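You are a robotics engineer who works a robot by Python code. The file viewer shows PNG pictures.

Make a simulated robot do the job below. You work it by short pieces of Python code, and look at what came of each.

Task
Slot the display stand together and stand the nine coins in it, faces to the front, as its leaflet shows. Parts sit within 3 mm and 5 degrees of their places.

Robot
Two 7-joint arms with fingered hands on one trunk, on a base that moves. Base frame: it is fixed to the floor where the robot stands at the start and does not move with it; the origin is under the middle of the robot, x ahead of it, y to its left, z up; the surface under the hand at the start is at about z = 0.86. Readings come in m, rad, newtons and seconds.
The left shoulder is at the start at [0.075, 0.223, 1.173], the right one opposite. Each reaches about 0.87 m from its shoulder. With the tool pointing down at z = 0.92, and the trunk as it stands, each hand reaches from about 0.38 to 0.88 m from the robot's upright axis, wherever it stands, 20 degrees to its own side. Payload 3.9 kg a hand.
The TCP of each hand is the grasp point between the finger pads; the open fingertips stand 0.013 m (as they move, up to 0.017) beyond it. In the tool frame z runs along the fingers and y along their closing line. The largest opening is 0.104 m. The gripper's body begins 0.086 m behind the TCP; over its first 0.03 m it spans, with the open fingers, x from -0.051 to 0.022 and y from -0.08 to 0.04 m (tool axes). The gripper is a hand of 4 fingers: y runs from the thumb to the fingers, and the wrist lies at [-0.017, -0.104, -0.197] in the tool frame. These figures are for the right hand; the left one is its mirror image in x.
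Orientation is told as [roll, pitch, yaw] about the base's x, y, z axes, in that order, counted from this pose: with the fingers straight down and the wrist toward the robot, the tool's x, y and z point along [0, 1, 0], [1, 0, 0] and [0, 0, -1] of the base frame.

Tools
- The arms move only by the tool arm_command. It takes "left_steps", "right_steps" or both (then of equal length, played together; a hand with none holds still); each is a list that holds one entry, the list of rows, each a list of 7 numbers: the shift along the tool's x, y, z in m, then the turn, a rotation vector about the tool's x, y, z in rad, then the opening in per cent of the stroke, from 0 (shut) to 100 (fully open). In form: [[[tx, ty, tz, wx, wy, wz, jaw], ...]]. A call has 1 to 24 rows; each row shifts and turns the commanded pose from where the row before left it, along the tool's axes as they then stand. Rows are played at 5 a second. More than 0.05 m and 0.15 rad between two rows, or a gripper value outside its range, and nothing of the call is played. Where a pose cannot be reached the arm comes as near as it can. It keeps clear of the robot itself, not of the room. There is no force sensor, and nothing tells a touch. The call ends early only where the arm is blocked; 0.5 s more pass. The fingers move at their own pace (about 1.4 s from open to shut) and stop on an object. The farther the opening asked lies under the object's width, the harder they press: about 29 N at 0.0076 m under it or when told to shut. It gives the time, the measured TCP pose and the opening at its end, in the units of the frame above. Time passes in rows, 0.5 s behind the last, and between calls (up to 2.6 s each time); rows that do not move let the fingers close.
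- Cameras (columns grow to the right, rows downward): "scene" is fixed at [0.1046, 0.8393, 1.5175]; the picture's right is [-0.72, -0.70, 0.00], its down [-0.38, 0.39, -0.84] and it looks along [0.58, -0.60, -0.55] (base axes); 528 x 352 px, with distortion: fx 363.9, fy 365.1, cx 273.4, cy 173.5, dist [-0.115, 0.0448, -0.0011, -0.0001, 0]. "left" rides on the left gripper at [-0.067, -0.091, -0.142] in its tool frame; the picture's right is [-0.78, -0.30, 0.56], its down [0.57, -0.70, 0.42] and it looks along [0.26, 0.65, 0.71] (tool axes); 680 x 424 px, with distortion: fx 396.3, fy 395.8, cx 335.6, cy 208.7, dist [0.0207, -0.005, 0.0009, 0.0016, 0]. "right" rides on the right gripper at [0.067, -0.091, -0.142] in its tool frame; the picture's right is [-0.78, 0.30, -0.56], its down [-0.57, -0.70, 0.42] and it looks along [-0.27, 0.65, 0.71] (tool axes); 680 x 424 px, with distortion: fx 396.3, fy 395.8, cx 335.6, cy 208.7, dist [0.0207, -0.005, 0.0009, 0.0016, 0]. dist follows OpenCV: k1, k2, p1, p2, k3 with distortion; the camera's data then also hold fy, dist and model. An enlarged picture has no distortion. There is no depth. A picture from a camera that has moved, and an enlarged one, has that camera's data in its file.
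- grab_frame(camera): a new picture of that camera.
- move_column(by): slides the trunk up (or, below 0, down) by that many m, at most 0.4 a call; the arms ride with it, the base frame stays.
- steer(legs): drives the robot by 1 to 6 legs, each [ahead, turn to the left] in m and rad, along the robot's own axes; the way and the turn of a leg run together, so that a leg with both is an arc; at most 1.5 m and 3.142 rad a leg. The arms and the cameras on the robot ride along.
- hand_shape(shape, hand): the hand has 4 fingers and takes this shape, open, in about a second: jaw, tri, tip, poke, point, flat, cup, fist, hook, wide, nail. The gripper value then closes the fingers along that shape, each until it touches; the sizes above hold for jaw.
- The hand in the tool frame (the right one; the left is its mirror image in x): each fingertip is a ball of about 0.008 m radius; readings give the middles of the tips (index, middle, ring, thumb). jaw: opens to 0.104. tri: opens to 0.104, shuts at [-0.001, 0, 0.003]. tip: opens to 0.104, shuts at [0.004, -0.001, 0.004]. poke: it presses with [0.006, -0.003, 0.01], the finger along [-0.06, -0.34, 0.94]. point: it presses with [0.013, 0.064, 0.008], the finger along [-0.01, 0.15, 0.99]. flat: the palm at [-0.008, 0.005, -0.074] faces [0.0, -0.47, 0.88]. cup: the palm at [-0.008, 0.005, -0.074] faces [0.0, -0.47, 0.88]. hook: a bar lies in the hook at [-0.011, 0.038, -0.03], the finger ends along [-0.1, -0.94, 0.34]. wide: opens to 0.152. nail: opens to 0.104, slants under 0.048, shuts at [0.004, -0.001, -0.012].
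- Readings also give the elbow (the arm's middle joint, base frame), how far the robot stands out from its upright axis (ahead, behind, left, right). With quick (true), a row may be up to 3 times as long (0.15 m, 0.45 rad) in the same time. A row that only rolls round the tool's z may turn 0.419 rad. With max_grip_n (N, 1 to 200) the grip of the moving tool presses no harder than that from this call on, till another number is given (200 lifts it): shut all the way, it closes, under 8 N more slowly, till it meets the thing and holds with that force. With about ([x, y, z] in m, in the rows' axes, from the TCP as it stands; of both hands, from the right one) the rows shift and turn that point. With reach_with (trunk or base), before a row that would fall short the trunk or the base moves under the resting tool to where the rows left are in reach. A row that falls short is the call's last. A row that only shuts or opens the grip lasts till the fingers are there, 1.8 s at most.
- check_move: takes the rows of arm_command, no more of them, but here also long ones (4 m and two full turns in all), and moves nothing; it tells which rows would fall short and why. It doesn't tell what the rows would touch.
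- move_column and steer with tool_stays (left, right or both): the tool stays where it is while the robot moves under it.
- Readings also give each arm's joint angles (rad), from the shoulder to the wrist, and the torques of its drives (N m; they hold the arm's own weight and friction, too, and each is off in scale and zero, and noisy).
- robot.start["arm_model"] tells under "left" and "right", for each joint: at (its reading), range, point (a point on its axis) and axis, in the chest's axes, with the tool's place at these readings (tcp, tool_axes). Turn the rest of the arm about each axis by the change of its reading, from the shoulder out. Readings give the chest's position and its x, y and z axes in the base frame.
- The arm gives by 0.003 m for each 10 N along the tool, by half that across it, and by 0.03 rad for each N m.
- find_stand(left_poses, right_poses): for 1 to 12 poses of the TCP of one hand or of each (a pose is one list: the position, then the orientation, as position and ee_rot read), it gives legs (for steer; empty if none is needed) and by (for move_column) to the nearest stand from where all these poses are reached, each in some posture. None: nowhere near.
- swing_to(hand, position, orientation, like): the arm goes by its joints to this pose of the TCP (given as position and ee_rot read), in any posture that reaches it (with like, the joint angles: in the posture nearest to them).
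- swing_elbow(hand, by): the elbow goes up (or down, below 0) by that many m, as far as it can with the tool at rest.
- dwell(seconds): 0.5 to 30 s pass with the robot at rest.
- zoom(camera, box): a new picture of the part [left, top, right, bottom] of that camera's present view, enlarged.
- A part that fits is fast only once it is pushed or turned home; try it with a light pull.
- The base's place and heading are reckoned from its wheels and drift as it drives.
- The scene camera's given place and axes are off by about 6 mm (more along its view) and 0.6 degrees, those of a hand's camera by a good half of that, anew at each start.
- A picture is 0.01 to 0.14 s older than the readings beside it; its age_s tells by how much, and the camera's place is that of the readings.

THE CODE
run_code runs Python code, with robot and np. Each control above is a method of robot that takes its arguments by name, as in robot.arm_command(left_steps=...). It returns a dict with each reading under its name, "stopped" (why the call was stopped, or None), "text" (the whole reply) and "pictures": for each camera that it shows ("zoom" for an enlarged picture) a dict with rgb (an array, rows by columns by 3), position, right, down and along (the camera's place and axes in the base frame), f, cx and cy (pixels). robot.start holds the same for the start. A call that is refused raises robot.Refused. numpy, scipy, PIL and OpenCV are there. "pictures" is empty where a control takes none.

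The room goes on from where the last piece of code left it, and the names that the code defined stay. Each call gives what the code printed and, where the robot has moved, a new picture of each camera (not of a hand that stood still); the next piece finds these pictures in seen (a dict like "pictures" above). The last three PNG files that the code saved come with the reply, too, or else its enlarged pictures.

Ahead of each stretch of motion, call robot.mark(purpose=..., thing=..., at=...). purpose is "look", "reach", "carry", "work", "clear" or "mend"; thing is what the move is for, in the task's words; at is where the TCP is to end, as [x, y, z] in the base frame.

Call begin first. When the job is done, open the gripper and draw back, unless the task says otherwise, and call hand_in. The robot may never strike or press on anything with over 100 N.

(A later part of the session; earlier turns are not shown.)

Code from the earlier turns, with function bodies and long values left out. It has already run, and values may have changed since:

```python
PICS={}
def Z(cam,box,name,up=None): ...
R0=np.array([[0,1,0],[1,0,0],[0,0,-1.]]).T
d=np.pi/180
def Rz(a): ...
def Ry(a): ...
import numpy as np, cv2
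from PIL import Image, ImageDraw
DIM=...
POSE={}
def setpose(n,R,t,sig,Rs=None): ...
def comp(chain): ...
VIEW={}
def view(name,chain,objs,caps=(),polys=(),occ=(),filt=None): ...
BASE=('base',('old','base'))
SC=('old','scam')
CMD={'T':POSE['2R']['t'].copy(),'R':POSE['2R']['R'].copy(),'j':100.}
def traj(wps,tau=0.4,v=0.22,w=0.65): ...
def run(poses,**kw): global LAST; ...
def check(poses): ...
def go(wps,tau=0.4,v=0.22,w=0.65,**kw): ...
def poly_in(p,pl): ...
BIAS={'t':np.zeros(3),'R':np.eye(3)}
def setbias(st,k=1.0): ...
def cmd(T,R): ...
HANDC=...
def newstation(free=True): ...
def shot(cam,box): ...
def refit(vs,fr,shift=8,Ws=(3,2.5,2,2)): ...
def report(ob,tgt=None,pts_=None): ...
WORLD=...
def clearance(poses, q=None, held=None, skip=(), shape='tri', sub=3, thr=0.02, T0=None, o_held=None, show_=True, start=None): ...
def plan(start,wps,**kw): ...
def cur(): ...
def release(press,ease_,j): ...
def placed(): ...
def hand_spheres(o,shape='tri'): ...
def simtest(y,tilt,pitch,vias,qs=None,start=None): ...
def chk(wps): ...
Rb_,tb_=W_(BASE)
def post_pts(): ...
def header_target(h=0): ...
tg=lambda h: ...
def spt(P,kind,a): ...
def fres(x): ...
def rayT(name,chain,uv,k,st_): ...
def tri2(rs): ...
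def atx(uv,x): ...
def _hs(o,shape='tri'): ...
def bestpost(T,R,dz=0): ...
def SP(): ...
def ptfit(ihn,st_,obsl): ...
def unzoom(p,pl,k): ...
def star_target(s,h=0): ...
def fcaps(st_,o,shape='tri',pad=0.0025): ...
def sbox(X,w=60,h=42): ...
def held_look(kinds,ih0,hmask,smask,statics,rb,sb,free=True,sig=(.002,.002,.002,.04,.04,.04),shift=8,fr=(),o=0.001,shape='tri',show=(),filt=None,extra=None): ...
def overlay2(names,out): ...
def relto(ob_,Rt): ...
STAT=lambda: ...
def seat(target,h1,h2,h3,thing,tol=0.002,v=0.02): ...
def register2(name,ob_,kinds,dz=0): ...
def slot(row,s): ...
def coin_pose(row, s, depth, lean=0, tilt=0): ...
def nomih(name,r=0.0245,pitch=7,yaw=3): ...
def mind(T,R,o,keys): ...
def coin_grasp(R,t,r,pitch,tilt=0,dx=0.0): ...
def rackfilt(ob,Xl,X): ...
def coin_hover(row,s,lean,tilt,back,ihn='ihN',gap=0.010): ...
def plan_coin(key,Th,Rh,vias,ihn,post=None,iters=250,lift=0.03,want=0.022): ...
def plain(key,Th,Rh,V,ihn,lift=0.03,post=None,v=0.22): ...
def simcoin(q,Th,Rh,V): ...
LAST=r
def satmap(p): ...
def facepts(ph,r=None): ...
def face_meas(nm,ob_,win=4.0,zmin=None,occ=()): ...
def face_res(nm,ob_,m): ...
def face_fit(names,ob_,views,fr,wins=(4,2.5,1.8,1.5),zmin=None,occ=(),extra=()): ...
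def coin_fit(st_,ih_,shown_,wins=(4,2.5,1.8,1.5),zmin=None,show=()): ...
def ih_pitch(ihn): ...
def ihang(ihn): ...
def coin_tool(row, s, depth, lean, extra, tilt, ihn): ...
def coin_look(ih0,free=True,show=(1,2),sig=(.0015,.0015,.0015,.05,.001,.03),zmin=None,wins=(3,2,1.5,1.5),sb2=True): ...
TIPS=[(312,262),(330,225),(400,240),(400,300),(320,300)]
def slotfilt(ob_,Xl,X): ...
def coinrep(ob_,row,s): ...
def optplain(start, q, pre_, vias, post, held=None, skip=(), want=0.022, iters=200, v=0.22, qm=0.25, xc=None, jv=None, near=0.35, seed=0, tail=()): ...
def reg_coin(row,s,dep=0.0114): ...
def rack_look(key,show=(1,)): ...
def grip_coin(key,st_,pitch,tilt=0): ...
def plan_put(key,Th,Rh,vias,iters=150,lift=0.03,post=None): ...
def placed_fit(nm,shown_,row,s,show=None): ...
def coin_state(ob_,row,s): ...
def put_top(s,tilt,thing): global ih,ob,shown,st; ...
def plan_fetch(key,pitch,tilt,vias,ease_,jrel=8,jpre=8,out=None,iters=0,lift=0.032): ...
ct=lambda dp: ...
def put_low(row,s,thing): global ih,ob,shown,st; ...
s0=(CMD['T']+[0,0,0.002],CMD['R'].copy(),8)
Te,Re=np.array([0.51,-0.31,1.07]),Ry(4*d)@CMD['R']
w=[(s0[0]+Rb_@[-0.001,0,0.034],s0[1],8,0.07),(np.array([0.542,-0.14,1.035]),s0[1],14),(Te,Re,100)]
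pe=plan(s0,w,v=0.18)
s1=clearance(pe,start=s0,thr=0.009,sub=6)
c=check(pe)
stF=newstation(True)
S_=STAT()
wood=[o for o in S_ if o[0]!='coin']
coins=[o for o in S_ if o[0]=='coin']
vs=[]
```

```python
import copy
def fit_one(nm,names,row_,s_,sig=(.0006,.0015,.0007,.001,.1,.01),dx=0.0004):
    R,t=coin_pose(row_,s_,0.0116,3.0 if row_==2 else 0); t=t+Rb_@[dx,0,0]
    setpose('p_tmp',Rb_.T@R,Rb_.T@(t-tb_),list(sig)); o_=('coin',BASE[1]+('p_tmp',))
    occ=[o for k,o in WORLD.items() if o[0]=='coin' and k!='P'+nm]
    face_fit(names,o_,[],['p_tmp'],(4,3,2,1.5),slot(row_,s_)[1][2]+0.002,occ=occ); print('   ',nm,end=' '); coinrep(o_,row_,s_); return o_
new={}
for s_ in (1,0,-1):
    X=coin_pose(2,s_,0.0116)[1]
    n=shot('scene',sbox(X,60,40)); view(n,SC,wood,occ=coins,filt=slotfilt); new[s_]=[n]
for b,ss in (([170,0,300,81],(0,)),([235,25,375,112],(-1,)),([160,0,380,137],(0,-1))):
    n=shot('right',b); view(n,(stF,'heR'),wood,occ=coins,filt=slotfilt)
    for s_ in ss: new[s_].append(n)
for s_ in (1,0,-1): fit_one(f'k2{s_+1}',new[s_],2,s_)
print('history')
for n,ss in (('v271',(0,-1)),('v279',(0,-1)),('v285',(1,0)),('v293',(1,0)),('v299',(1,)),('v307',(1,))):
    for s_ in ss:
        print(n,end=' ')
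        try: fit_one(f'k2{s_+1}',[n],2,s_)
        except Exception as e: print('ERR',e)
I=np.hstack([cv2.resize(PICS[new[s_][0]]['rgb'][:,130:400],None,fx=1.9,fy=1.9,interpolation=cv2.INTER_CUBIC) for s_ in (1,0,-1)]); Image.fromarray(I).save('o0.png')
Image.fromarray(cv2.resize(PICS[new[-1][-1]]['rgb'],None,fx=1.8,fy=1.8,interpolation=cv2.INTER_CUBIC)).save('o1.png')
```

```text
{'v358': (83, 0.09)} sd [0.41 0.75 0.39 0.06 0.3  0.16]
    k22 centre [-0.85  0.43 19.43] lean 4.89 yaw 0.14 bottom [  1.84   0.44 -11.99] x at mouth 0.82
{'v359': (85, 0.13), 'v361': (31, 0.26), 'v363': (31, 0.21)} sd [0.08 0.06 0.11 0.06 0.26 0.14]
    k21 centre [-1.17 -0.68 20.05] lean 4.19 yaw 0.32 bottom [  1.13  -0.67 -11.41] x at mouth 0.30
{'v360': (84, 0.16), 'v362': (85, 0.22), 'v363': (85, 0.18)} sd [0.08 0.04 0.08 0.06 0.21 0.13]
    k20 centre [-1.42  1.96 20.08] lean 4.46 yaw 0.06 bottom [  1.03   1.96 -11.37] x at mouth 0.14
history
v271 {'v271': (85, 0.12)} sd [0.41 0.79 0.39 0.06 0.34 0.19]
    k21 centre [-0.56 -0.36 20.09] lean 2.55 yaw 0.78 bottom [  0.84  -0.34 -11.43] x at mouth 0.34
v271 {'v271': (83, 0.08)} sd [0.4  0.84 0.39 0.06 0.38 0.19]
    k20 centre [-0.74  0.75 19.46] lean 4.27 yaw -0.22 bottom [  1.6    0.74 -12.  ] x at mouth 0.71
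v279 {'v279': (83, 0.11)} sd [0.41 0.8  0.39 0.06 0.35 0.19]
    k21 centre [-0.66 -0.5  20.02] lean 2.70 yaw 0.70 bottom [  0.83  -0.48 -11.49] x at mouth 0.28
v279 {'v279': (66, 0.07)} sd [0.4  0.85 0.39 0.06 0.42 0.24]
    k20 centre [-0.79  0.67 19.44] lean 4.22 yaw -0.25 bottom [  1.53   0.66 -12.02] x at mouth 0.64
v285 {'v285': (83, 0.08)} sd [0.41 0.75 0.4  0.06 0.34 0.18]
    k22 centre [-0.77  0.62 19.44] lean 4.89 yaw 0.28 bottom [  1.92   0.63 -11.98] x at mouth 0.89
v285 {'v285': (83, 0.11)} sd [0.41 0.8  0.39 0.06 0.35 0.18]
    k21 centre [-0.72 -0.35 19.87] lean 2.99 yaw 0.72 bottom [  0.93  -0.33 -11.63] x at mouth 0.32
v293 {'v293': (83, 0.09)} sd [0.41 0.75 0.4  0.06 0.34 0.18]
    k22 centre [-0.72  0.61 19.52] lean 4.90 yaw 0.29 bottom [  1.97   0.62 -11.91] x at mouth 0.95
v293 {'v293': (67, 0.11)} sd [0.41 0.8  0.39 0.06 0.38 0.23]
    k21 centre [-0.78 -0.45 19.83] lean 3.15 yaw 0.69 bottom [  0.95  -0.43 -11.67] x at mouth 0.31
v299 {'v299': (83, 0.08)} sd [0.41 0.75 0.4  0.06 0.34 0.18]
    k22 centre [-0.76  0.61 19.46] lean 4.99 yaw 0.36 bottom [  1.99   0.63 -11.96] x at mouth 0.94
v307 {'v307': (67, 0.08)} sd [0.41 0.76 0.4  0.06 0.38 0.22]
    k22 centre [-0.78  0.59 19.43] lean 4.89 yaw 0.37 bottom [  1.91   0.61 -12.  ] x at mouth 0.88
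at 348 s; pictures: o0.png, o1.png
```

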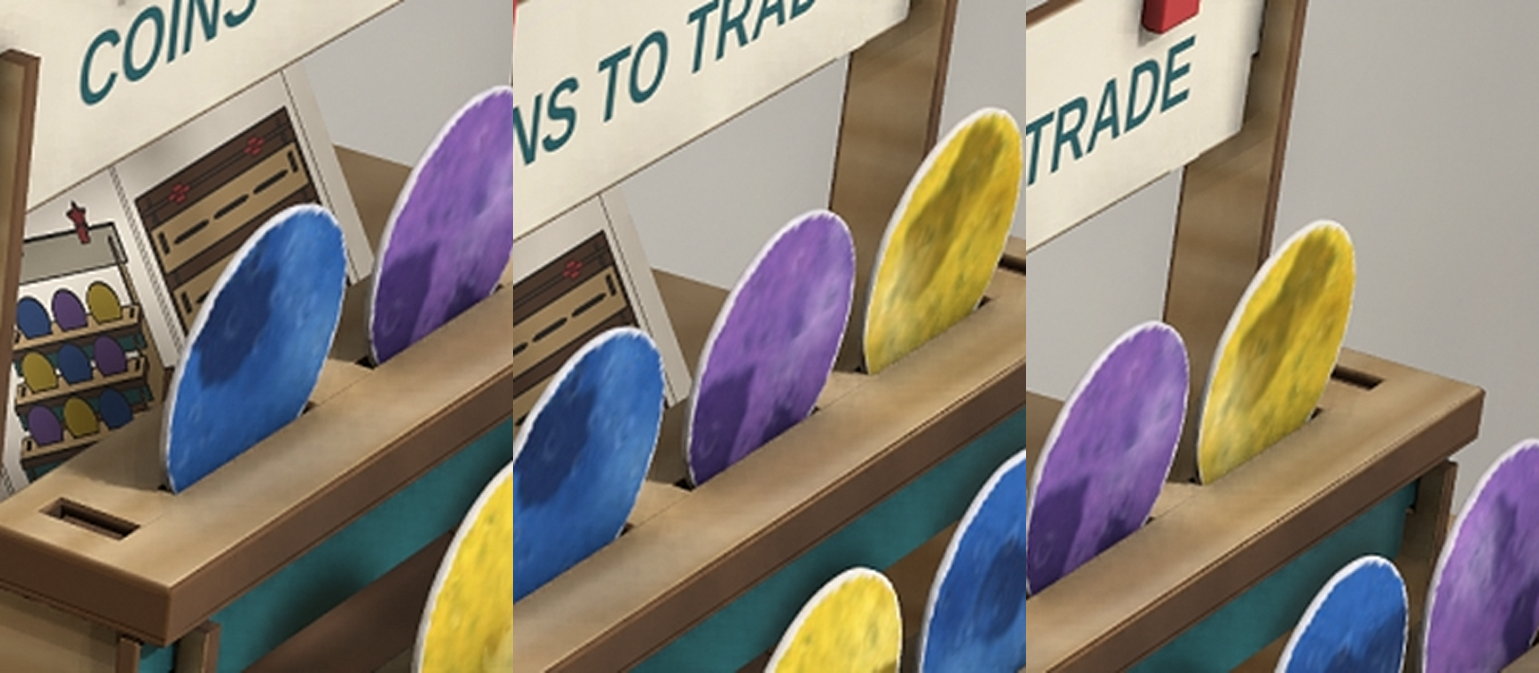

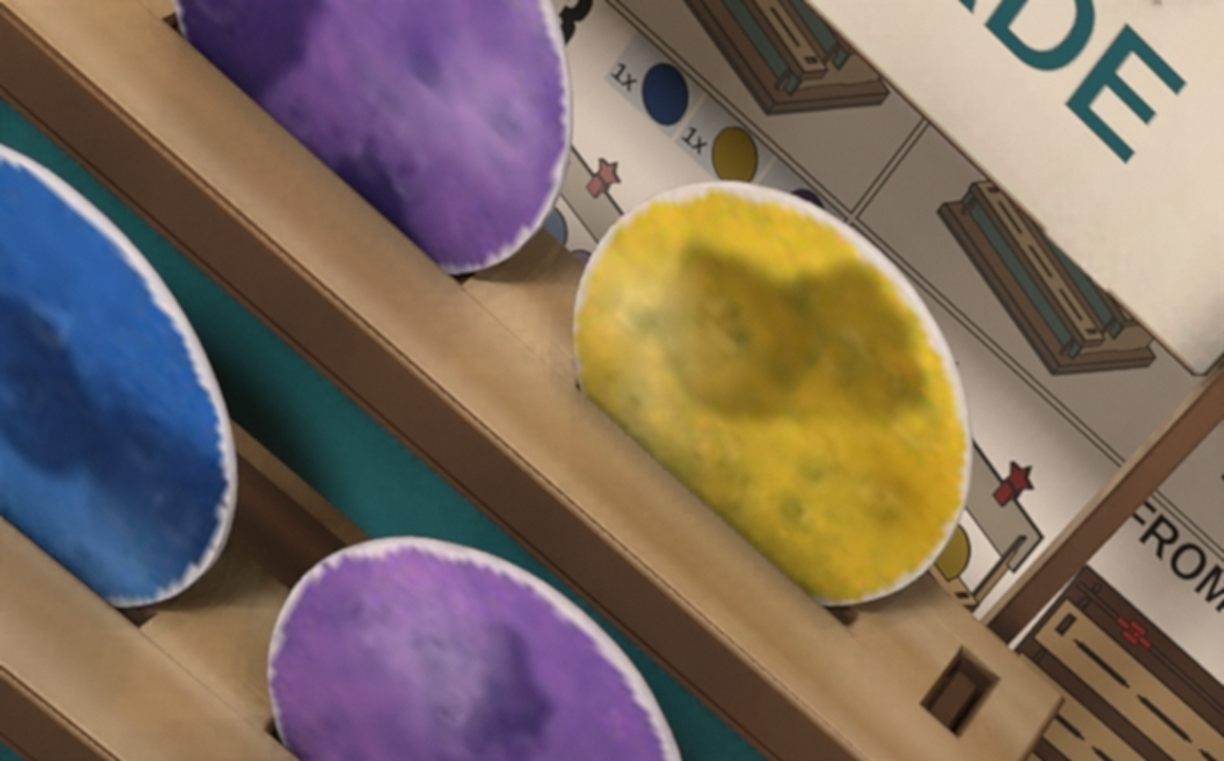

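```python
import io,contextlib
def q_fit(nm,names,row_,s_):
    b=io.StringIO()
    with contextlib.redirect_stdout(b): fit_one(nm,names,row_,s_)
    L=b.getvalue().strip().split('\n'); return L[0].split('sd')[0]+L[-1]
now={}
for row_ in (1,0):
    for s_ in (1,0,-1):
        n=shot('scene',sbox(coin_pose(row_,s_,0.0116)[1],60,40)); view(n,SC,wood,occ=coins,filt=slotfilt); now[row_,s_]=n
Hs={(1,-1):['v285','v299','v307','v313','v325'],(1,0):['v299','v313','v325','v331','v339'],(1,1):['v331','v339','v345','v353'],(0,-1):['v345','v353'],(0,0):[],(0,1):[]}
for (row_,s_),L in Hs.items():
    for n in L+[now[row_,s_]]:
        try: print(q_fit(f'k{row_}{s_+1}',[n],row_,s_))
        except Exception as e: print(n,'ERR',e)
    print()
```

```text
{'v285': (46, 0.08)}     k10 centre [ 1.13  1.67 20.05] lean -1.30 yaw 0.20 bottom [  0.42   1.66 -11.49] x at mouth 0.68
{'v299': (61, 0.08)}     k10 centre [ 1.04  1.75 19.89] lean -1.22 yaw 0.20 bottom [  0.37   1.74 -11.65] x at mouth 0.62
{'v307': (24, 0.05)}     k10 centre [ 0.97  1.56 19.9 ] lean -0.90 yaw 0.25 bottom [  0.48   1.55 -11.64] x at mouth 0.66
{'v313': (83, 0.09)}     k10 centre [ 1.03  1.61 19.92] lean -1.40 yaw 0.17 bottom [  0.25   1.61 -11.61] x at mouth 0.54
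{'v325': (83, 0.09)}     k10 centre [ 1.08  1.8  19.89] lean -1.49 yaw 0.25 bottom [  0.26   1.8  -11.64] x at mouth 0.56
{'v366': (83, 0.1)}     k10 centre [ 1.1   1.77 19.94] lean -1.54 yaw 0.16 bottom [  0.25   1.76 -11.59] x at mouth 0.56

{'v299': (47, 0.09)}     k11 centre [ 0.59  1.17 19.64] lean 0.34 yaw 0.59 bottom [  0.77   1.17 -11.91] x at mouth 0.70
{'v313': (83, 0.09)}     k11 centre [ 0.58  1.1  19.65] lean 0.25 yaw 0.54 bottom [  0.72   1.1  -11.89] x at mouth 0.67
{'v325': (83, 0.09)}     k11 centre [ 0.56  1.26 19.56] lean 0.23 yaw 0.59 bottom [  0.69   1.26 -11.99] x at mouth 0.64
{'v331': (83, 0.08)}     k11 centre [ 0.55  1.21 19.56] lean 0.32 yaw 0.67 bottom [  0.73   1.22 -11.99] x at mouth 0.66
{'v339': (83, 0.08)}     k11 centre [ 0.52  1.2  19.52] lean 0.27 yaw 0.69 bottom [  0.67   1.21 -12.03] x at mouth 0.61
{'v365': (83, 0.08)}     k11 centre [ 0.44  1.08 19.51] lean 0.23 yaw 0.50 bottom [  0.57   1.08 -12.04] x at mouth 0.52

{'v331': (78, 0.12)}     k12 centre [ 0.22  0.02 19.71] lean 0.23 yaw 0.15 bottom [  0.35   0.02 -11.83] x at mouth 0.30
{'v339': (79, 0.11)}     k12 centre [ 0.21  0.07 19.68] lean 0.35 yaw 0.18 bottom [  0.4    0.07 -11.86] x at mouth 0.33
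{'v345': (76, 0.11)}     k12 centre [ 0.24 -0.02 19.76] lean 0.13 yaw 0.06 bottom [  0.31  -0.02 -11.79] x at mouth 0.28
{'v353': (54, 0.1)}     k12 centre [ 0.25  0.04 19.76] lean 0.10 yaw 0.08 bottom [  0.31   0.04 -11.79] x at mouth 0.29
{'v364': (79, 0.11)}     k12 centre [ 0.24  0.12 19.68] lean 0.22 yaw 0.25 bottom [  0.35   0.12 -11.87] x at mouth 0.31

{'v345': (44, 0.06)}     k00 centre [ 0.74  0.79 19.9 ] lean 0.49 yaw 0.62 bottom [  1.01   0.79 -11.65] x at mouth 0.91
{'v353': (30, 0.03)}     k00 centre [ 0.87  1.13 19.91] lean 0.63 yaw 0.23 bottom [  1.21   1.13 -11.63] x at mouth 1.09
{'v369': (83, 0.1)}     k00 centre [ 0.77  0.84 19.9 ] lean 0.37 yaw 0.53 bottom [  0.97   0.84 -11.65] x at mouth 0.89

{'v368': (76, 0.1)}     k01 centre [ 0.84  1.41 19.81] lean 0.13 yaw 0.25 bottom [  0.91   1.41 -11.73] x at mouth 0.88

{'v367': (83, 0.1)}     k02 centre [ 0.88  1.5  19.83] lean 0.23 yaw 0.26 bottom [  1.01   1.5  -11.71] x at mouth 0.96
at 348 s; pictures: 919_zoom.png, 920_zoom.png, 921_zoom.png
```

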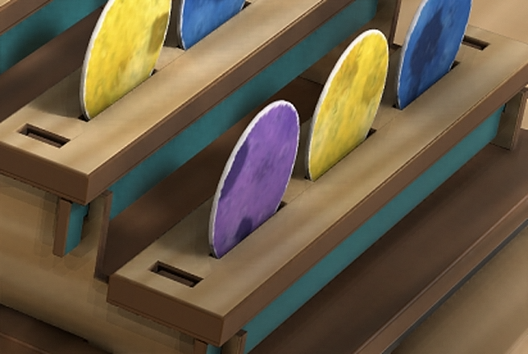

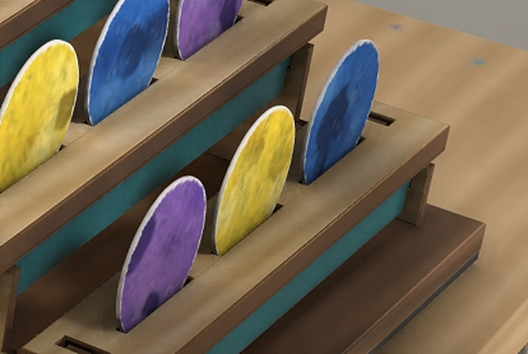

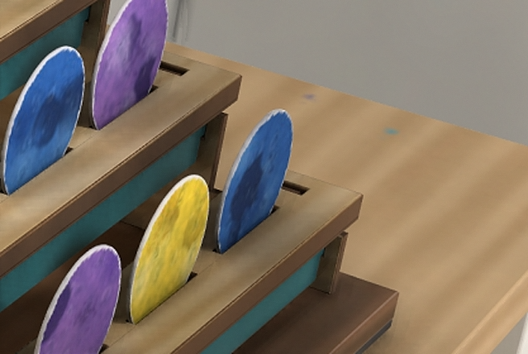

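```python
TH=38*d; TIPM=np.array([-0.002,0.008,0.004])
def nudge(s_,xb,zb=0.043):
    Rs_,ts_=slot(2,s_); R=Rs_@Ry(-TH)@R0; return ts_+Rs_@[xb,0,zb]-R@TIPM,R
for s_ in (-1,0,1):
    T_,R_=nudge(s_,-0.0081); md=mind(T_,R_,0.0,list(WORLD)); print(T_.round(4),{k:(float(v[0]),v[1]) for k,v in md.items() if v[0]<30})
S,N=hand_spheres(0.0,'tri'); T_,R_=nudge(0,-0.0081); Rs_,ts_=slot(2,0); P=((S[:,:3]@R_.T+T_-ts_)@Rs_)*1000
for p,r_,n in zip(P,S[:,3],N):
    if n in('index','thumb') and p[2]<85: print(n,p.round(1),round(r_*1000,1))
Th,Rh=nudge(-1,-0.021)
w=[(np.array([0.545,-0.275,1.075]),Rs_@Ry(-18*d)@R0,0),(Th+Rs_@[-0.03,-0.008,0.018],Rh,0),(Th,Rh,0,0.08)]
pn=traj(w,v=0.14); _=clearance(pn,thr=0.03,sub=5); _=clearance(pn[:7],thr=0.03,sub=5,o_held=0.06); print(check(pn),len(pn),[round(q[2]) for q in pn])
```

```text
[ 0.6687 -0.2169  1.0326] {'Psh3': (25.9, 'thumb'), 'Phdr': (29.1, 'middle'), 'Pst1f': (27.0, 'middle'), 'Pk21': (29.7, 'index'), 'Pk20': (-6.1, 'middle'), 'Pk10': (22.1, 'thumb')}
[ 0.6642 -0.143   1.0326] {'Psh3': (25.9, 'thumb'), 'Phdr': (29.3, 'middle'), 'Pk21': (-6.6, 'middle'), 'Pk20': (28.1, 'middle'), 'Pk11': (22.9, 'thumb')}
[ 0.6598 -0.0691  1.0326] {'Psh3': (25.9, 'thumb'), 'Phdr': (29.5, 'middle'), 'Pst2f': (26.0, 'middle'), 'Pk22': (-5.5, 'middle'), 'Pk12': (22.9, 'thumb')}
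index [-16.9  11.   83.1] 9.8
index [-16.9  11.   83.1] 9.8
index [-15.1  10.7  77. ] 9.5
index [-13.2  10.5  70.9] 9.3
index [-11.3  10.3  64.8] 9.0
index [-9.4 10.  58.7] 8.8
index [-9.4 10.  58.7] 8.8
index [-9.1  9.7 54.8] 8.6
index [-8.8  9.5 50.8] 8.4
index [-8.4  9.2 46.9] 8.2
index [-8.1  9.  43. ] 8.0
thumb [-82.9   2.   77.8] 17.8
thumb [-75.2   2.   68.3] 15.6
thumb [-67.4   2.   58.8] 13.5
thumb [-67.4   2.   58.8] 13.5
thumb [-60.3   2.   55.2] 12.8
thumb [-53.2   2.   51.6] 12.0
thumb [-46.1   2.   47.9] 11.2
thumb [-38.9   2.   44.3] 10.5
thumb [-38.9   2.   44.3] 10.5
thumb [-34.5   2.   41.7] 9.9
thumb [-30.1   2.   39.1] 9.3
thumb [-25.7   2.   36.5] 8.6
thumb [-21.3   2.   33.9] 8.0
 rows 15 close: {'middle-Pk20': (np.float64(4.7), 14), 'index-Pk20': (np.float64(8.4), 14), 'thumb-Pk10': (np.float64(17.1), 14)}
 margins [0.32 0.8  1.5  0.76 1.21 0.84 1.95] end q [-0.46  0.41  0.97  1.65  1.62 -0.76 -1.05] elbow [ 0.19 -0.01  1.15]
 rows 7 close: {}
 margins [0.32 0.98 1.5  0.79 1.31 0.84 2.26] end q [-0.78  0.58  1.07  1.72  1.55 -1.01 -0.74] elbow [ 0.13 -0.06  1.23]
every row is in reach 15 [96, 86, 72, 57, 43, 29, 14, 4, 0, 0, 0, 0, 0, 0, 0]
at 348 s; pictures: scene
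```

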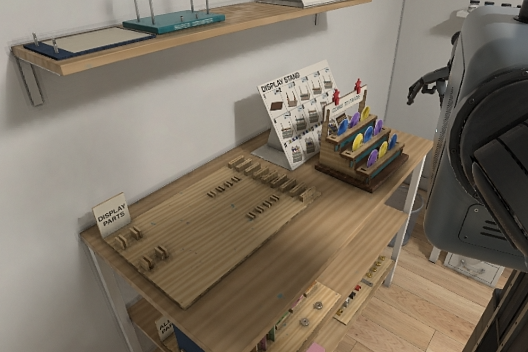

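```python
TH=50*d
for s_ in (-1,0,1):
    T_,R_=nudge(s_,-0.0081); md=mind(T_,R_,0.0,list(WORLD)); print(T_.round(4),{k:(float(v[0]),v[1]) for k,v in md.items() if v[0]<30})
T_,R_=nudge(0,-0.0081); P=((S[:,:3]@R_.T+T_-ts_)@Rs_)*1000
for p,r_,n in zip(P,S[:,3],N):
    if n in('index','middle') and p[2]<65: print(n,p.round(1),round(r_*1000,1))
```

```text
[ 0.6693 -0.2168  1.0308] {'Psh3': (23.3, 'thumb'), 'Pk21': (29.7, 'index'), 'Pk20': (-5.1, 'middle'), 'Pk10': (13.9, 'thumb')}
[ 0.6648 -0.1429  1.0308] {'Psh3': (23.4, 'thumb'), 'Pk21': (-5.1, 'middle'), 'Pk20': (28.1, 'middle'), 'Pk11': (14.3, 'thumb')}
[ 0.6603 -0.069   1.0308] {'Psh3': (23.4, 'thumb'), 'Pk22': (-4.5, 'middle'), 'Pk12': (14.4, 'thumb')}
index [-15.8  10.2  63.6] 9.0
index [-12.7  10.   58.1] 8.8
index [-12.7  10.   58.1] 8.8
index [-11.5   9.7  54.3] 8.6
index [-10.4   9.5  50.5] 8.4
index [-9.2  9.2 46.8] 8.2
index [-8.1  9.  43. ] 8.0
middle [-6.1 -9.  60.9] 9.0
middle [-6.1 -9.  60.9] 9.0
middle [-6.6 -9.  56.4] 8.7
middle [-7.1 -9.  52. ] 8.5
middle [-7.6 -9.  47.5] 8.2
middle [-8.1 -9.  43. ] 8.0
at 348 s; pictures: none, as the robot has not moved
```

```python
TIPM=np.array([0.007,0.008,0.004])
def nudge(s_,xb,zb=0.043):
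    Rs_,ts_=slot(2,s_); R=Rs_@Rz(-15*d)@Ry(-44*d)@R0; return ts_+Rs_@[xb,0,zb]-R@TIPM,R
for s_ in (-1,0,1):
    T_,R_=nudge(s_,-0.0081); md=mind(T_,R_,0.0,list(WORLD)); print(T_.round(4),{k:(float(v[0]),v[1]) for k,v in md.items() if v[0]<30})
T_,R_=nudge(0,-0.0081); P=((S[:,:3]@R_.T+T_-ts_)@Rs_)*1000
print([(n,float((p[0]+r_*1000).round(1)),float(p[2].round(1))) for p,r_,n in zip(P,S[:,3],N) if n in('index','middle') and p[2]<62])
Th,Rh=nudge(-1,-0.021)
w=[(np.array([0.55,-0.28,1.075]),Rs_@Rz(-5*d)@Ry(-20*d)@R0,0),(Th+Rs_@[-0.03,-0.008,0.02],Rh,0),(Th,Rh,0,0.08)]
pn=traj(w,v=0.14); sm=clearance(pn,thr=0.03,sub=5); _=clearance(pn[:8],thr=0.03,sub=5,o_held=0.06); print(len(pn),[round(q[2]) for q in pn])
rest=[(*nudge(-1,-0.008),0),(*nudge(-1,-0.022,0.046),0),(*nudge(0,-0.022,0.046),0),(*nudge(0,-0.008),0),(*nudge(0,-0.022,0.046),0),(*nudge(1,-0.022,0.046),0),(*nudge(1,-0.008),0)]
_=clearance(rest,q=sm[-1][0],start=pn[-1],thr=0.02,sub=8); print(check(pn+rest))
```

```text
[ 0.6678 -0.2235  1.0317] {'Psh3': (24.6, 'thumb'), 'Pk20': (-4.2, 'index'), 'Pk10': (18.1, 'thumb')}
[ 0.6634 -0.1496  1.0317] {'Psh3': (24.6, 'thumb'), 'Pk21': (-3.9, 'index'), 'Pk20': (21.4, 'middle'), 'Pk11': (18.9, 'thumb')}
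[ 0.6589 -0.0757  1.0317] {'Psh3': (24.6, 'thumb'), 'Pk21': (23.7, 'middle'), 'Pk22': (-3.4, 'index'), 'Pk12': (19.0, 'thumb')}
[('index', -1.9, 58.5), ('index', -1.9, 58.5), ('index', -1.5, 54.6), ('index', -1.0, 50.7), ('index', -0.6, 46.9), ('index', -0.1, 43.0), ('middle', -0.0, 60.6), ('middle', -0.0, 60.6), ('middle', -1.2, 56.2), ('middle', -2.4, 51.8), ('middle', -3.6, 47.4), ('middle', -4.8, 43.0)]
 rows 15 close: {'index-Pk20': (np.float64(8.6), 14), 'middle-Pk20': (np.float64(11.8), 14), 'thumb-Pk10': (np.float64(14.3), 14)}
 margins [0.32 0.64 1.51 0.66 1.32 0.84 2.1 ] end q [-0.46  0.25  0.92  1.78  1.41 -0.45 -0.9 ] elbow [0.18 0.03 1.13]
 rows 8 close: {}
 margins [0.32 0.9  1.51 0.73 1.32 0.84 2.26] end q [-0.75  0.5   1.05  1.79  1.47 -0.87 -0.67] elbow [ 0.13 -0.05  1.21]
15 [96, 86, 72, 57, 43, 28, 14, 4, 0, 0, 0, 0, 0, 0, 0]
 rows 7 close: {'index-Pk20': (np.float64(-4.3), 0), 'index-Pk21': (np.float64(-4.0), 3), 'index-Pk22': (np.float64(-3.5), 6), 'middle-Pk20': (np.float64(-0.6), 0), 'middle-Pk21': (np.float64(-0.5), 3), 'middle-Pk22': (np.float64(0.2), 6), 'thumb-Pk20': (np.float64(10.0), 0), 'thumb-Pk21': (np.float64(10.3), 3), 'thumb-Pk22': (np.float64(11.0), 6), 'thumb-Pk10': (np.float64(14.9), 0), 'thumb-Pk11': (np.float64(17.6), 2), 'thumb-Pk12': (np.float64(17.6), 5)}
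 margins [0.68 0.21 1.65 0.34 1.46 1.56 2.12] end q [-0.4  -0.18  0.73  2.13  0.83 -0.43 -0.68] elbow [0.16 0.15 1.11]
every row is in reach
at 348 s; pictures: scene
```

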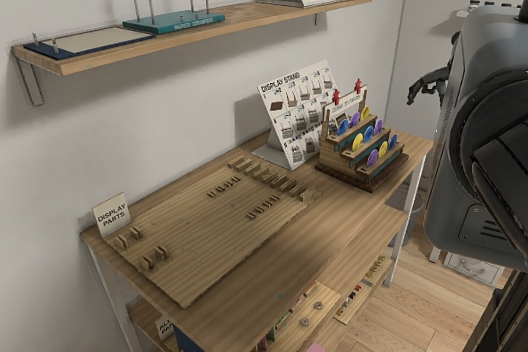

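```python
def tlook(s_,show=True):
    st_=newstation(True); vs_=[]; cs=[WORLD[k] for k in WORLD if k.startswith('Pk')]
    for b in ([0,0,680,424],[170,150,430,370]):
        n=shot('right',b); view(n,(st_,'heR'),wood,polys=[poly_in(PICS[n],HANDC),poly_in(PICS[n],TIPS)],occ=cs,filt=slotfilt); vs_.append(n)
    n=shot('scene',sbox(coin_pose(2,s_,0.0116)[1]+[-0.01,0,0.01],66,46)); view(n,SC,wood,caps=fcaps(st_,0.001),occ=cs,filt=slotfilt); vs_.append(n)
    refit(vs_,[st_],5)
    o_=fit_one(f'k2{s_+1}',vs_,2,s_)
    Rs,ts=comp((st_,)); Rs_,ts_=slot(2,s_); tip=np.array(LAST['right_fingertips'][0]); print('tip',tip,'in slot frame',np.round(Rs_.T@(ts+Rs@tip-ts_)*1000,1),'bias',np.round((ts-CMD['T'])*1000,1))
    if show:
        for i,n in enumerate(vs_[1:]):
            VIEW[n]['objs']=VIEW[n]['objs']+[o_]; overlay2([n],f'o{i}')
    return st_,o_
robot.mark(purpose='mend',thing='top-row yellow coin, leaning forward',at=list(map(float,nudge(-1,-0.008)[0])))
run(pn); st,o_=tlook(-1)
```

```text
t 351.3 rows 15 pos [ 0.6543 -0.2236  1.0319] err mm [-0.7  0.7  0.2] deg [ 0.1   0.27 -0.29] w 0.0 q [-0.46  0.25  0.91  1.79  1.38 -0.44 -0.87] tq [-1.43  9.8   4.76  6.79 -0.22  0.79  0.17] chest z 1.3819
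{'v370': (221, 0.34), 'v371': (188, 0.26), 'v372': (264, 0.54)}
{'v370': (43, 0.22), 'v371': (47, 0.2), 'v372': (58, 0.1)} sd [0.13 0.11 0.14 0.06 0.39 0.23]
    k20 centre [-1.5   1.97 20.08] lean 4.56 yaw -0.21 bottom [  1.01   1.96 -11.36] x at mouth 0.10
tip [0.0074 0.0039 0.0042] in slot frame [-23.3   0.8  39.4] bias [ 0.3 -0.3 -0.5]
at 351 s; pictures: scene, right, o0.png, o1.png
```

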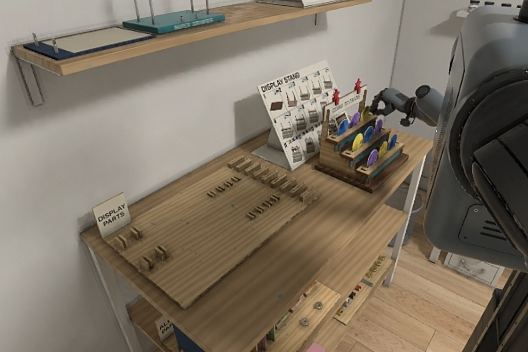

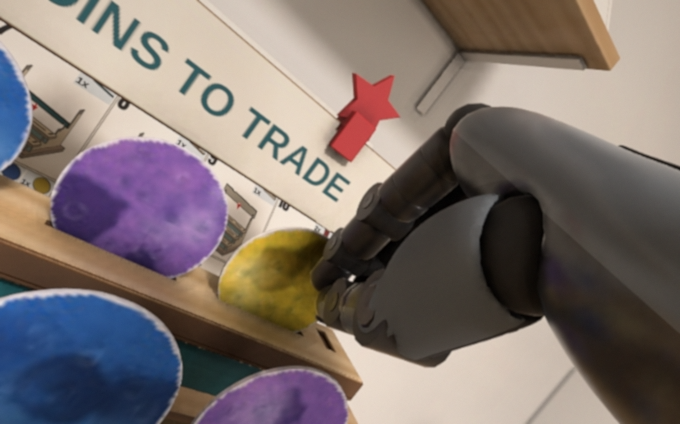

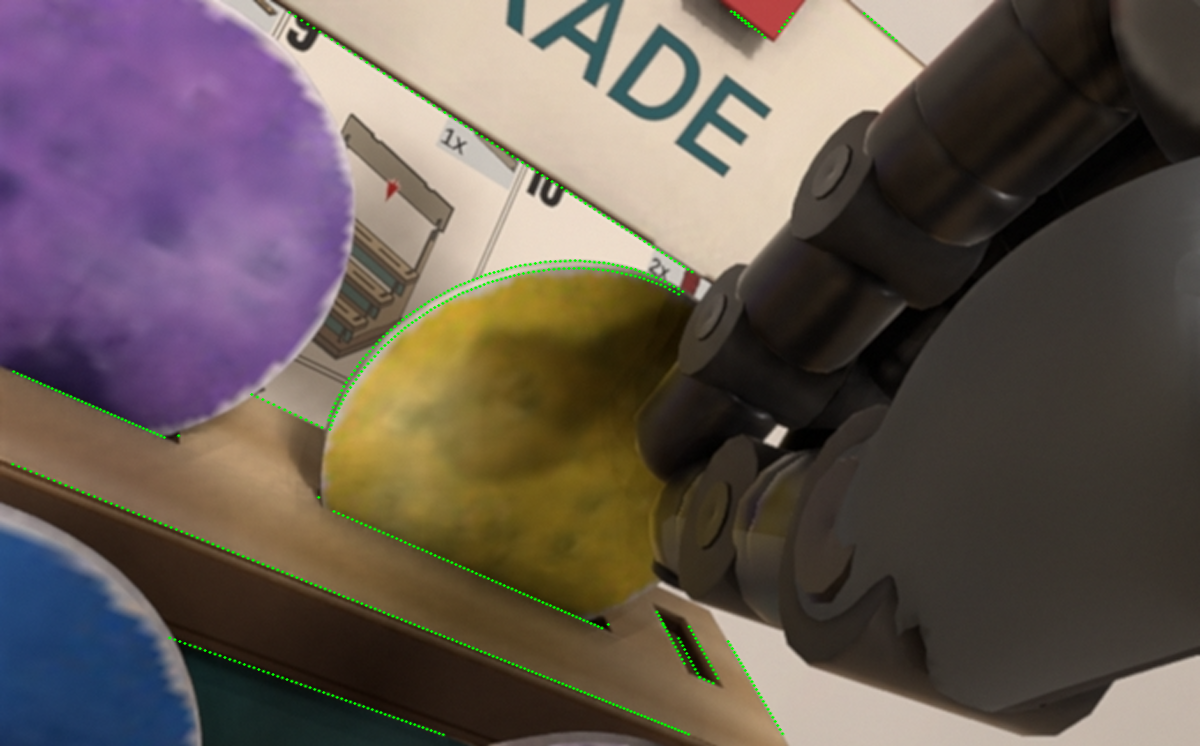

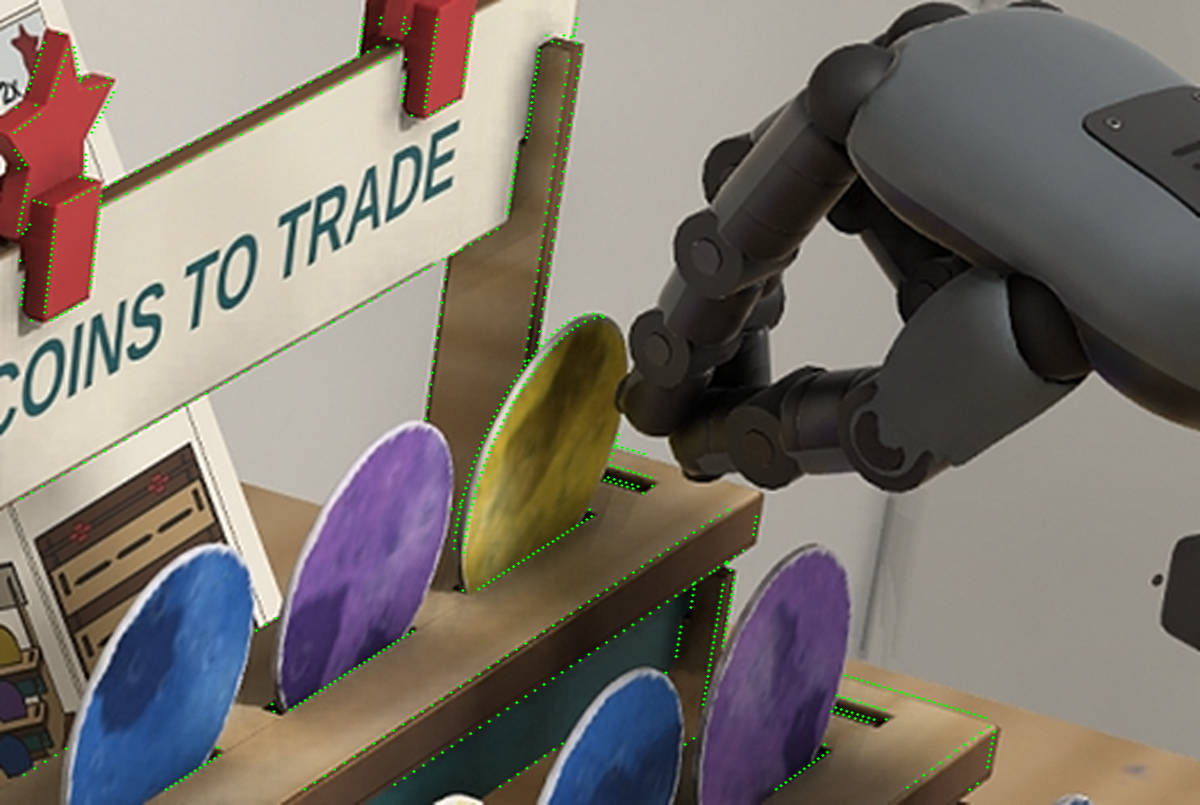

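```python
print(LAST['right_fingertips']); TIPM=np.array([0.0074,0.0042,0.0042]); setbias(st,0.7)
go([(*cmd(*nudge(-1,-0.0095,0.0425)),0,0.016)],tau=0.2,w=0.15)
st,o_=tlook(-1)
```

```text
[[0.0074, 0.0039, 0.0042], [-0.0114, 0.0019, 0.0037], [-0.0303, -0.007, -0.0584], [-0.0004, -0.0056, 0.002]]
t 352.8 rows 6 pos [ 0.6688 -0.2241  1.0367] err mm [0.1 0.2 2.4] deg [0.14 0.59 0.15] w 0.0 q [-0.44  0.28  0.9   1.77  1.35 -0.44 -0.84] tq [-0.33 10.21  4.7   6.56 -0.29  0.75  0.16] chest z 1.3819
{'v373': (230, 0.37), 'v374': (163, 0.25), 'v375': (264, 0.52)}
{'v373': (46, 0.21), 'v374': (47, 0.22), 'v375': (45, 0.1)} sd [0.14 0.11 0.17 0.06 0.44 0.23]
    k20 centre [-0.44  2.02 20.17] lean 2.74 yaw -0.14 bottom [  1.07   2.02 -11.34] x at mouth 0.52
tip [0.0074 0.0039 0.0042] in slot frame [-9.5 -0.3 42.7] bias [ 0.4 -0.6  0.1]
at 353 s; pictures: scene, right, o0.png, o1.png
```

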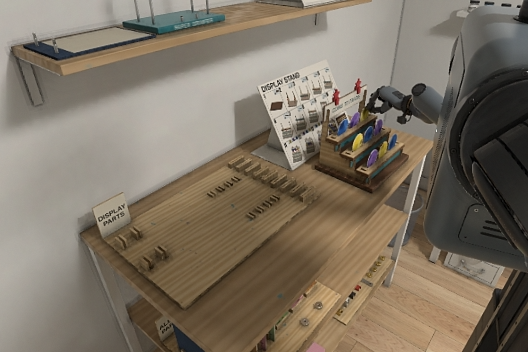

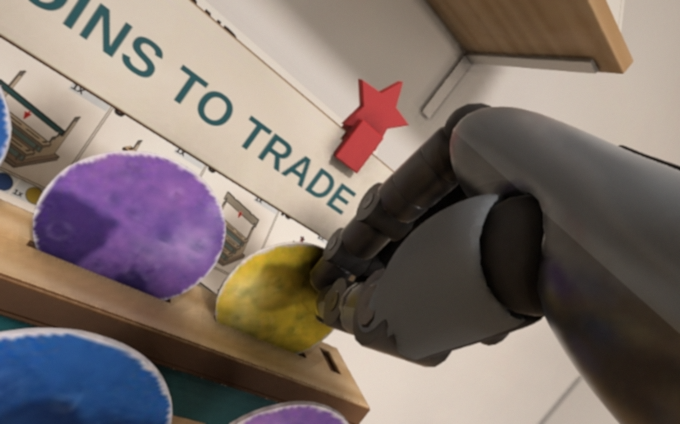

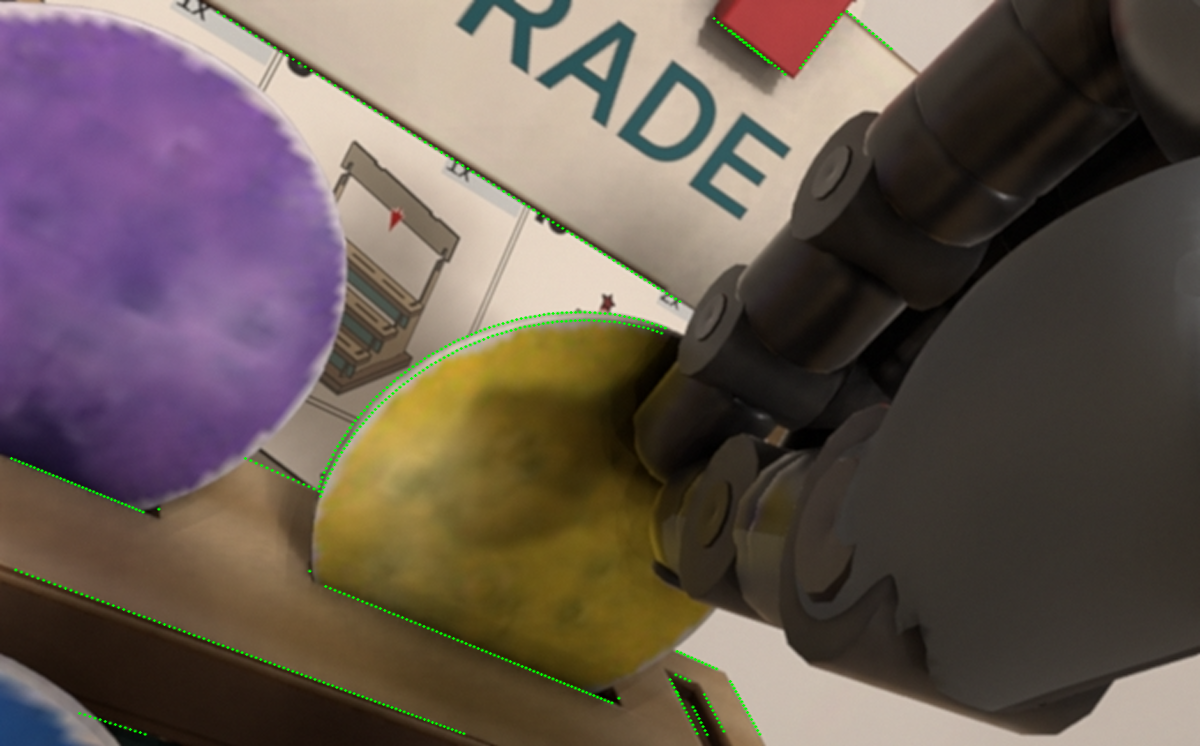

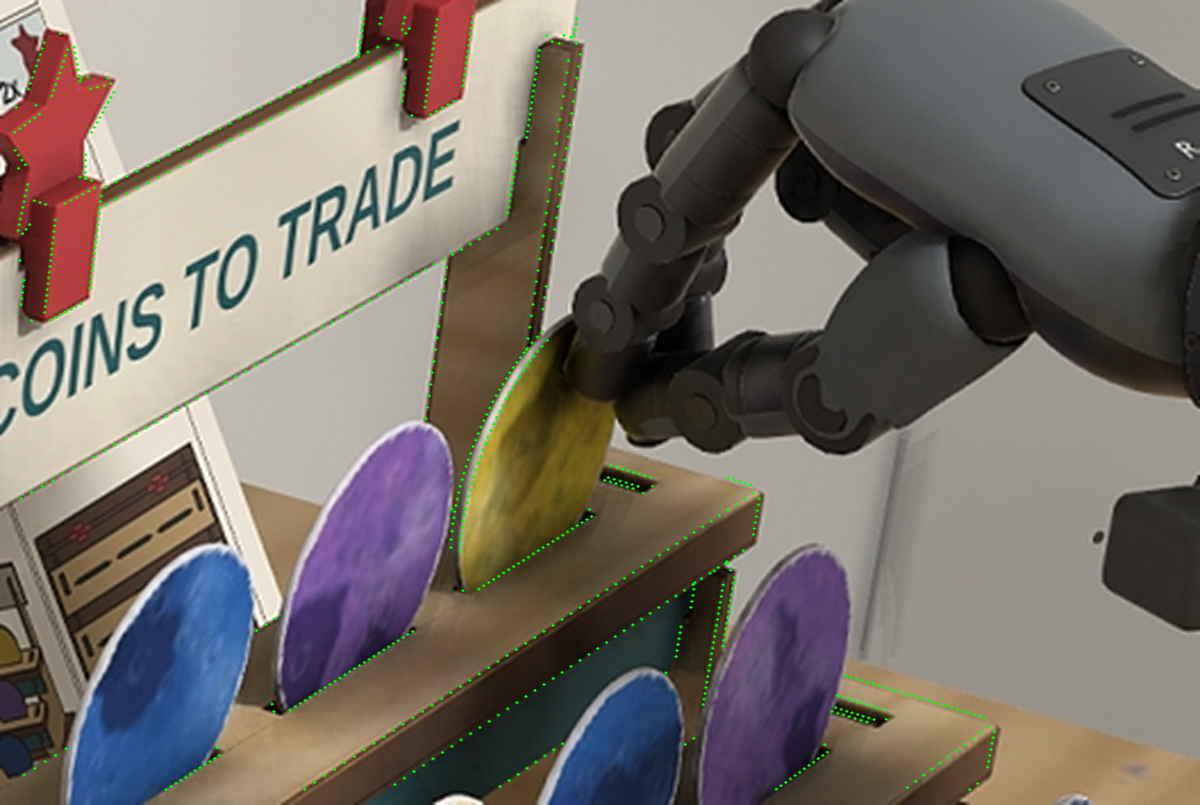

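```python
setbias(st,0.9)
XB=-0.0071
run([(*cmd(*nudge(-1,-0.0083,0.0425)),0.0),(*cmd(*nudge(-1,XB,0.0425)),0.0)])
st,o_=tlook(-1,show=False)
c_,ln,b_=coin_state(o_,2,-1)
if abs(ln-0.25)<1.2:
    robot.mark(purpose='mend',thing='top-row purple coin, leaning forward',at=list(map(float,nudge(0,XB,0.0425)[0])))
    w=[(*cmd(*nudge(-1,-0.022,0.045)),0,0.05),(*cmd(*nudge(0,-0.024,0.045)),0,0.12),(*cmd(*nudge(0,-0.017,0.0425)),0,0.04)]
    pn=traj(w,tau=0.3,v=0.12); _=clearance(pn[1:],thr=0.02,sub=6,start=pn[0]); print(np.round([Rs_.T@(q[0]-ts_) for q in pn],4).tolist()); print(check(pn))
```

```text
t 353.5 rows 2 pos [ 0.6705 -0.2229  1.0345] err mm [-0.4  0.9  0.6] deg [-0.08  0.51 -0.05] w 0.0 q [-0.43  0.27  0.89  1.77  1.34 -0.43 -0.84] tq [-0.05  9.46  4.94  7.37 -0.25  0.74  0.06] chest z 1.3819
{'v376': (240, 0.36), 'v377': (155, 0.2), 'v378': (255, 0.5)}
{'v376': (46, 0.2), 'v377': (49, 0.22), 'v378': (44, 0.13)} sd [0.14 0.11 0.16 0.06 0.46 0.23]
    k20 centre [ 1.01  2.16 20.17] lean -0.19 yaw -0.12 bottom [  0.9    2.16 -11.37] x at mouth 0.94
tip [0.0074 0.0039 0.0042] in slot frame [-7.2  0.1 42.4] bias [ 0.5 -0.5  0.2]
 rows 7 close: {'index-Pk20': (np.float64(-3.8), 0), 'middle-Pk20': (np.float64(1.2), 0), 'index-Pk21': (np.float64(2.8), 6), 'middle-Pk21': (np.float64(6.9), 6), 'thumb-Pk20': (np.float64(10.6), 0), 'thumb-Pk21': (np.float64(17.0), 6), 'thumb-Pk11': (np.float64(18.9), 6), 'thumb-Pk10': (np.float64(19.4), 1)}
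 margins [0.68 0.45 1.66 0.52 1.47 1.57 2.12] end q [-0.45  0.05  0.82  1.99  1.1  -0.41 -0.73] elbow [0.16 0.09 1.11]
[[-0.0177, -0.0791, 0.043], [-0.0248, -0.0785, 0.0442], [-0.0298, -0.0689, 0.045], [-0.0308, -0.049, 0.045], [-0.0314, -0.0279, 0.045], [-0.0307, -0.0106, 0.0446], [-0.027, -0.005, 0.0432], [-0.025, -0.005, 0.0425]]
every row is in reach
at 354 s; pictures: scene, 938_zoom.png, 939_zoom.png, 940_zoom.png
```

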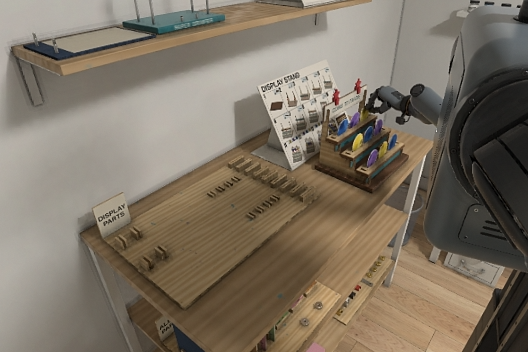

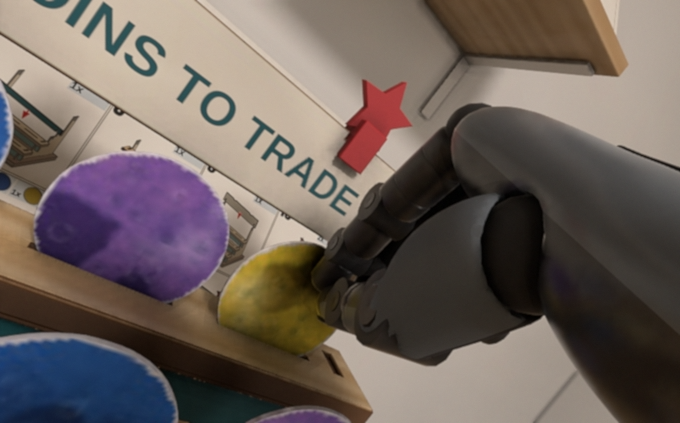

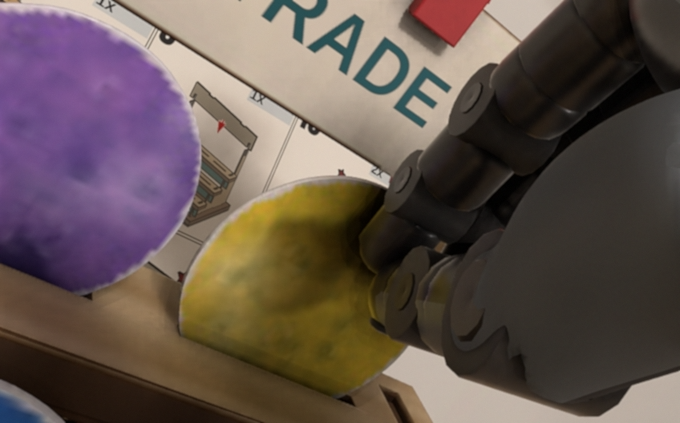

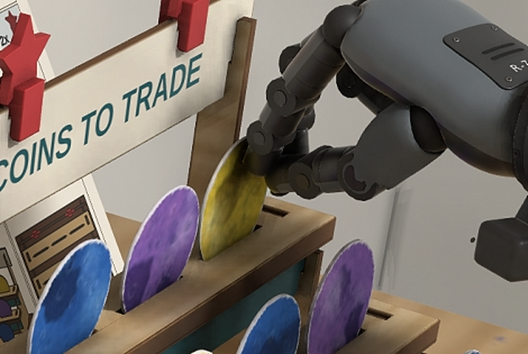

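```python
def next_nudge(sa,sb,xb):
    w=[(*cmd(*nudge(sa,-0.022,0.045)),0,0.05),(*cmd(*nudge(sb,-0.025,0.044)),0,0.12),(*cmd(*nudge(sb,-0.016,0.0425)),0,0.03),(*cmd(*nudge(sb,xb,0.0425)),0,0.014)]
    pn=traj(w,tau=0.25,v=0.12); Rs_,ts_=slot(2,sb); print(np.round([Rs_.T@(q[0]+BIAS['t']+q[1]@TIPM-ts_)*1000 for q in pn],1).tolist()); _=clearance(pn[2:-4],thr=0.02,sub=6,start=pn[1]); c=check(pn); assert 'every row' in c,c; return pn
setpose('p_k20',POSE['p_tmp']['R'].copy(),POSE['p_tmp']['t'].copy(),[.001,.001,.002,.001,.04,.02])
pn=next_nudge(-1,0,-0.0076)
run(pn); st,o_=tlook(0)
n=shot('scene',sbox(coin_pose(2,-1,0.0116)[1],60,40)); view(n,SC,wood,caps=fcaps(st,0.001),occ=coins,filt=slotfilt); keep=copy.deepcopy(POSE['p_tmp']); print(q_fit('k20',[n],2,-1))
```

```text
[[-10.6, -74.1, 43.2], [-19.0, -72.6, 44.5], [-22.7, -57.5, 44.8], [-23.6, -34.9, 44.5], [-24.4, -12.4, 44.2], [-22.3, -0.4, 43.6], [-17.1, -0.0, 42.8], [-13.8, -0.0, 42.6], [-11.1, -0.0, 42.6], [-8.6, -0.0, 42.6], [-7.6, -0.0, 42.6]]
 rows 5 close: {'index-Pk21': (np.float64(2.9), 4), 'middle-Pk21': (np.float64(7.1), 4), 'index-Pk20': (np.float64(9.6), 0), 'middle-Pk20': (np.float64(13.6), 0), 'thumb-Pk21': (np.float64(17.2), 4), 'thumb-Pk11': (np.float64(18.3), 3), 'thumb-Pk10': (np.float64(19.4), 0)}
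 margins [0.68 0.44 1.67 0.51 1.52 1.58 2.16] end q [-0.45  0.05  0.82  1.99  1.09 -0.41 -0.73] elbow [0.16 0.09 1.11]
t 356.0 rows 11 pos [ 0.6674 -0.1495  1.0334] err mm [ 1.5  0.4 -0.5] deg [0.16 0.28 0.  ] w 0.0 q [-0.47  0.1   0.75  1.97  1.   -0.35 -0.6 ] tq [-0.03  7.93  3.75  6.84 -0.56  0.81  0.16] chest z 1.3819
{'v379': (251, 0.36), 'v380': (88, 0.15), 'v381': (249, 0.43)}
{'v379': (46, 0.26), 'v380': (46, 0.24), 'v381': (41, 0.09)} sd [0.15 0.12 0.18 0.06 0.46 0.25]
    k21 centre [ 1.28 -0.64 20.27] lean -0.25 yaw 0.43 bottom [  1.14  -0.64 -11.28] x at mouth 1.19
tip [0.0074 0.0039 0.0042] in slot frame [-7.   0.3 41.8] bias [ 1.2 -0.2 -0.4]
{'v382': (24, 0.14)}     k20 centre [-0.01  2.22 19.73] lean -1.73 yaw 0.43 bottom [ -0.95   2.21 -11.8 ] x at mouth -0.60
at 356 s; pictures: scene, right, o0.png, o1.png
```

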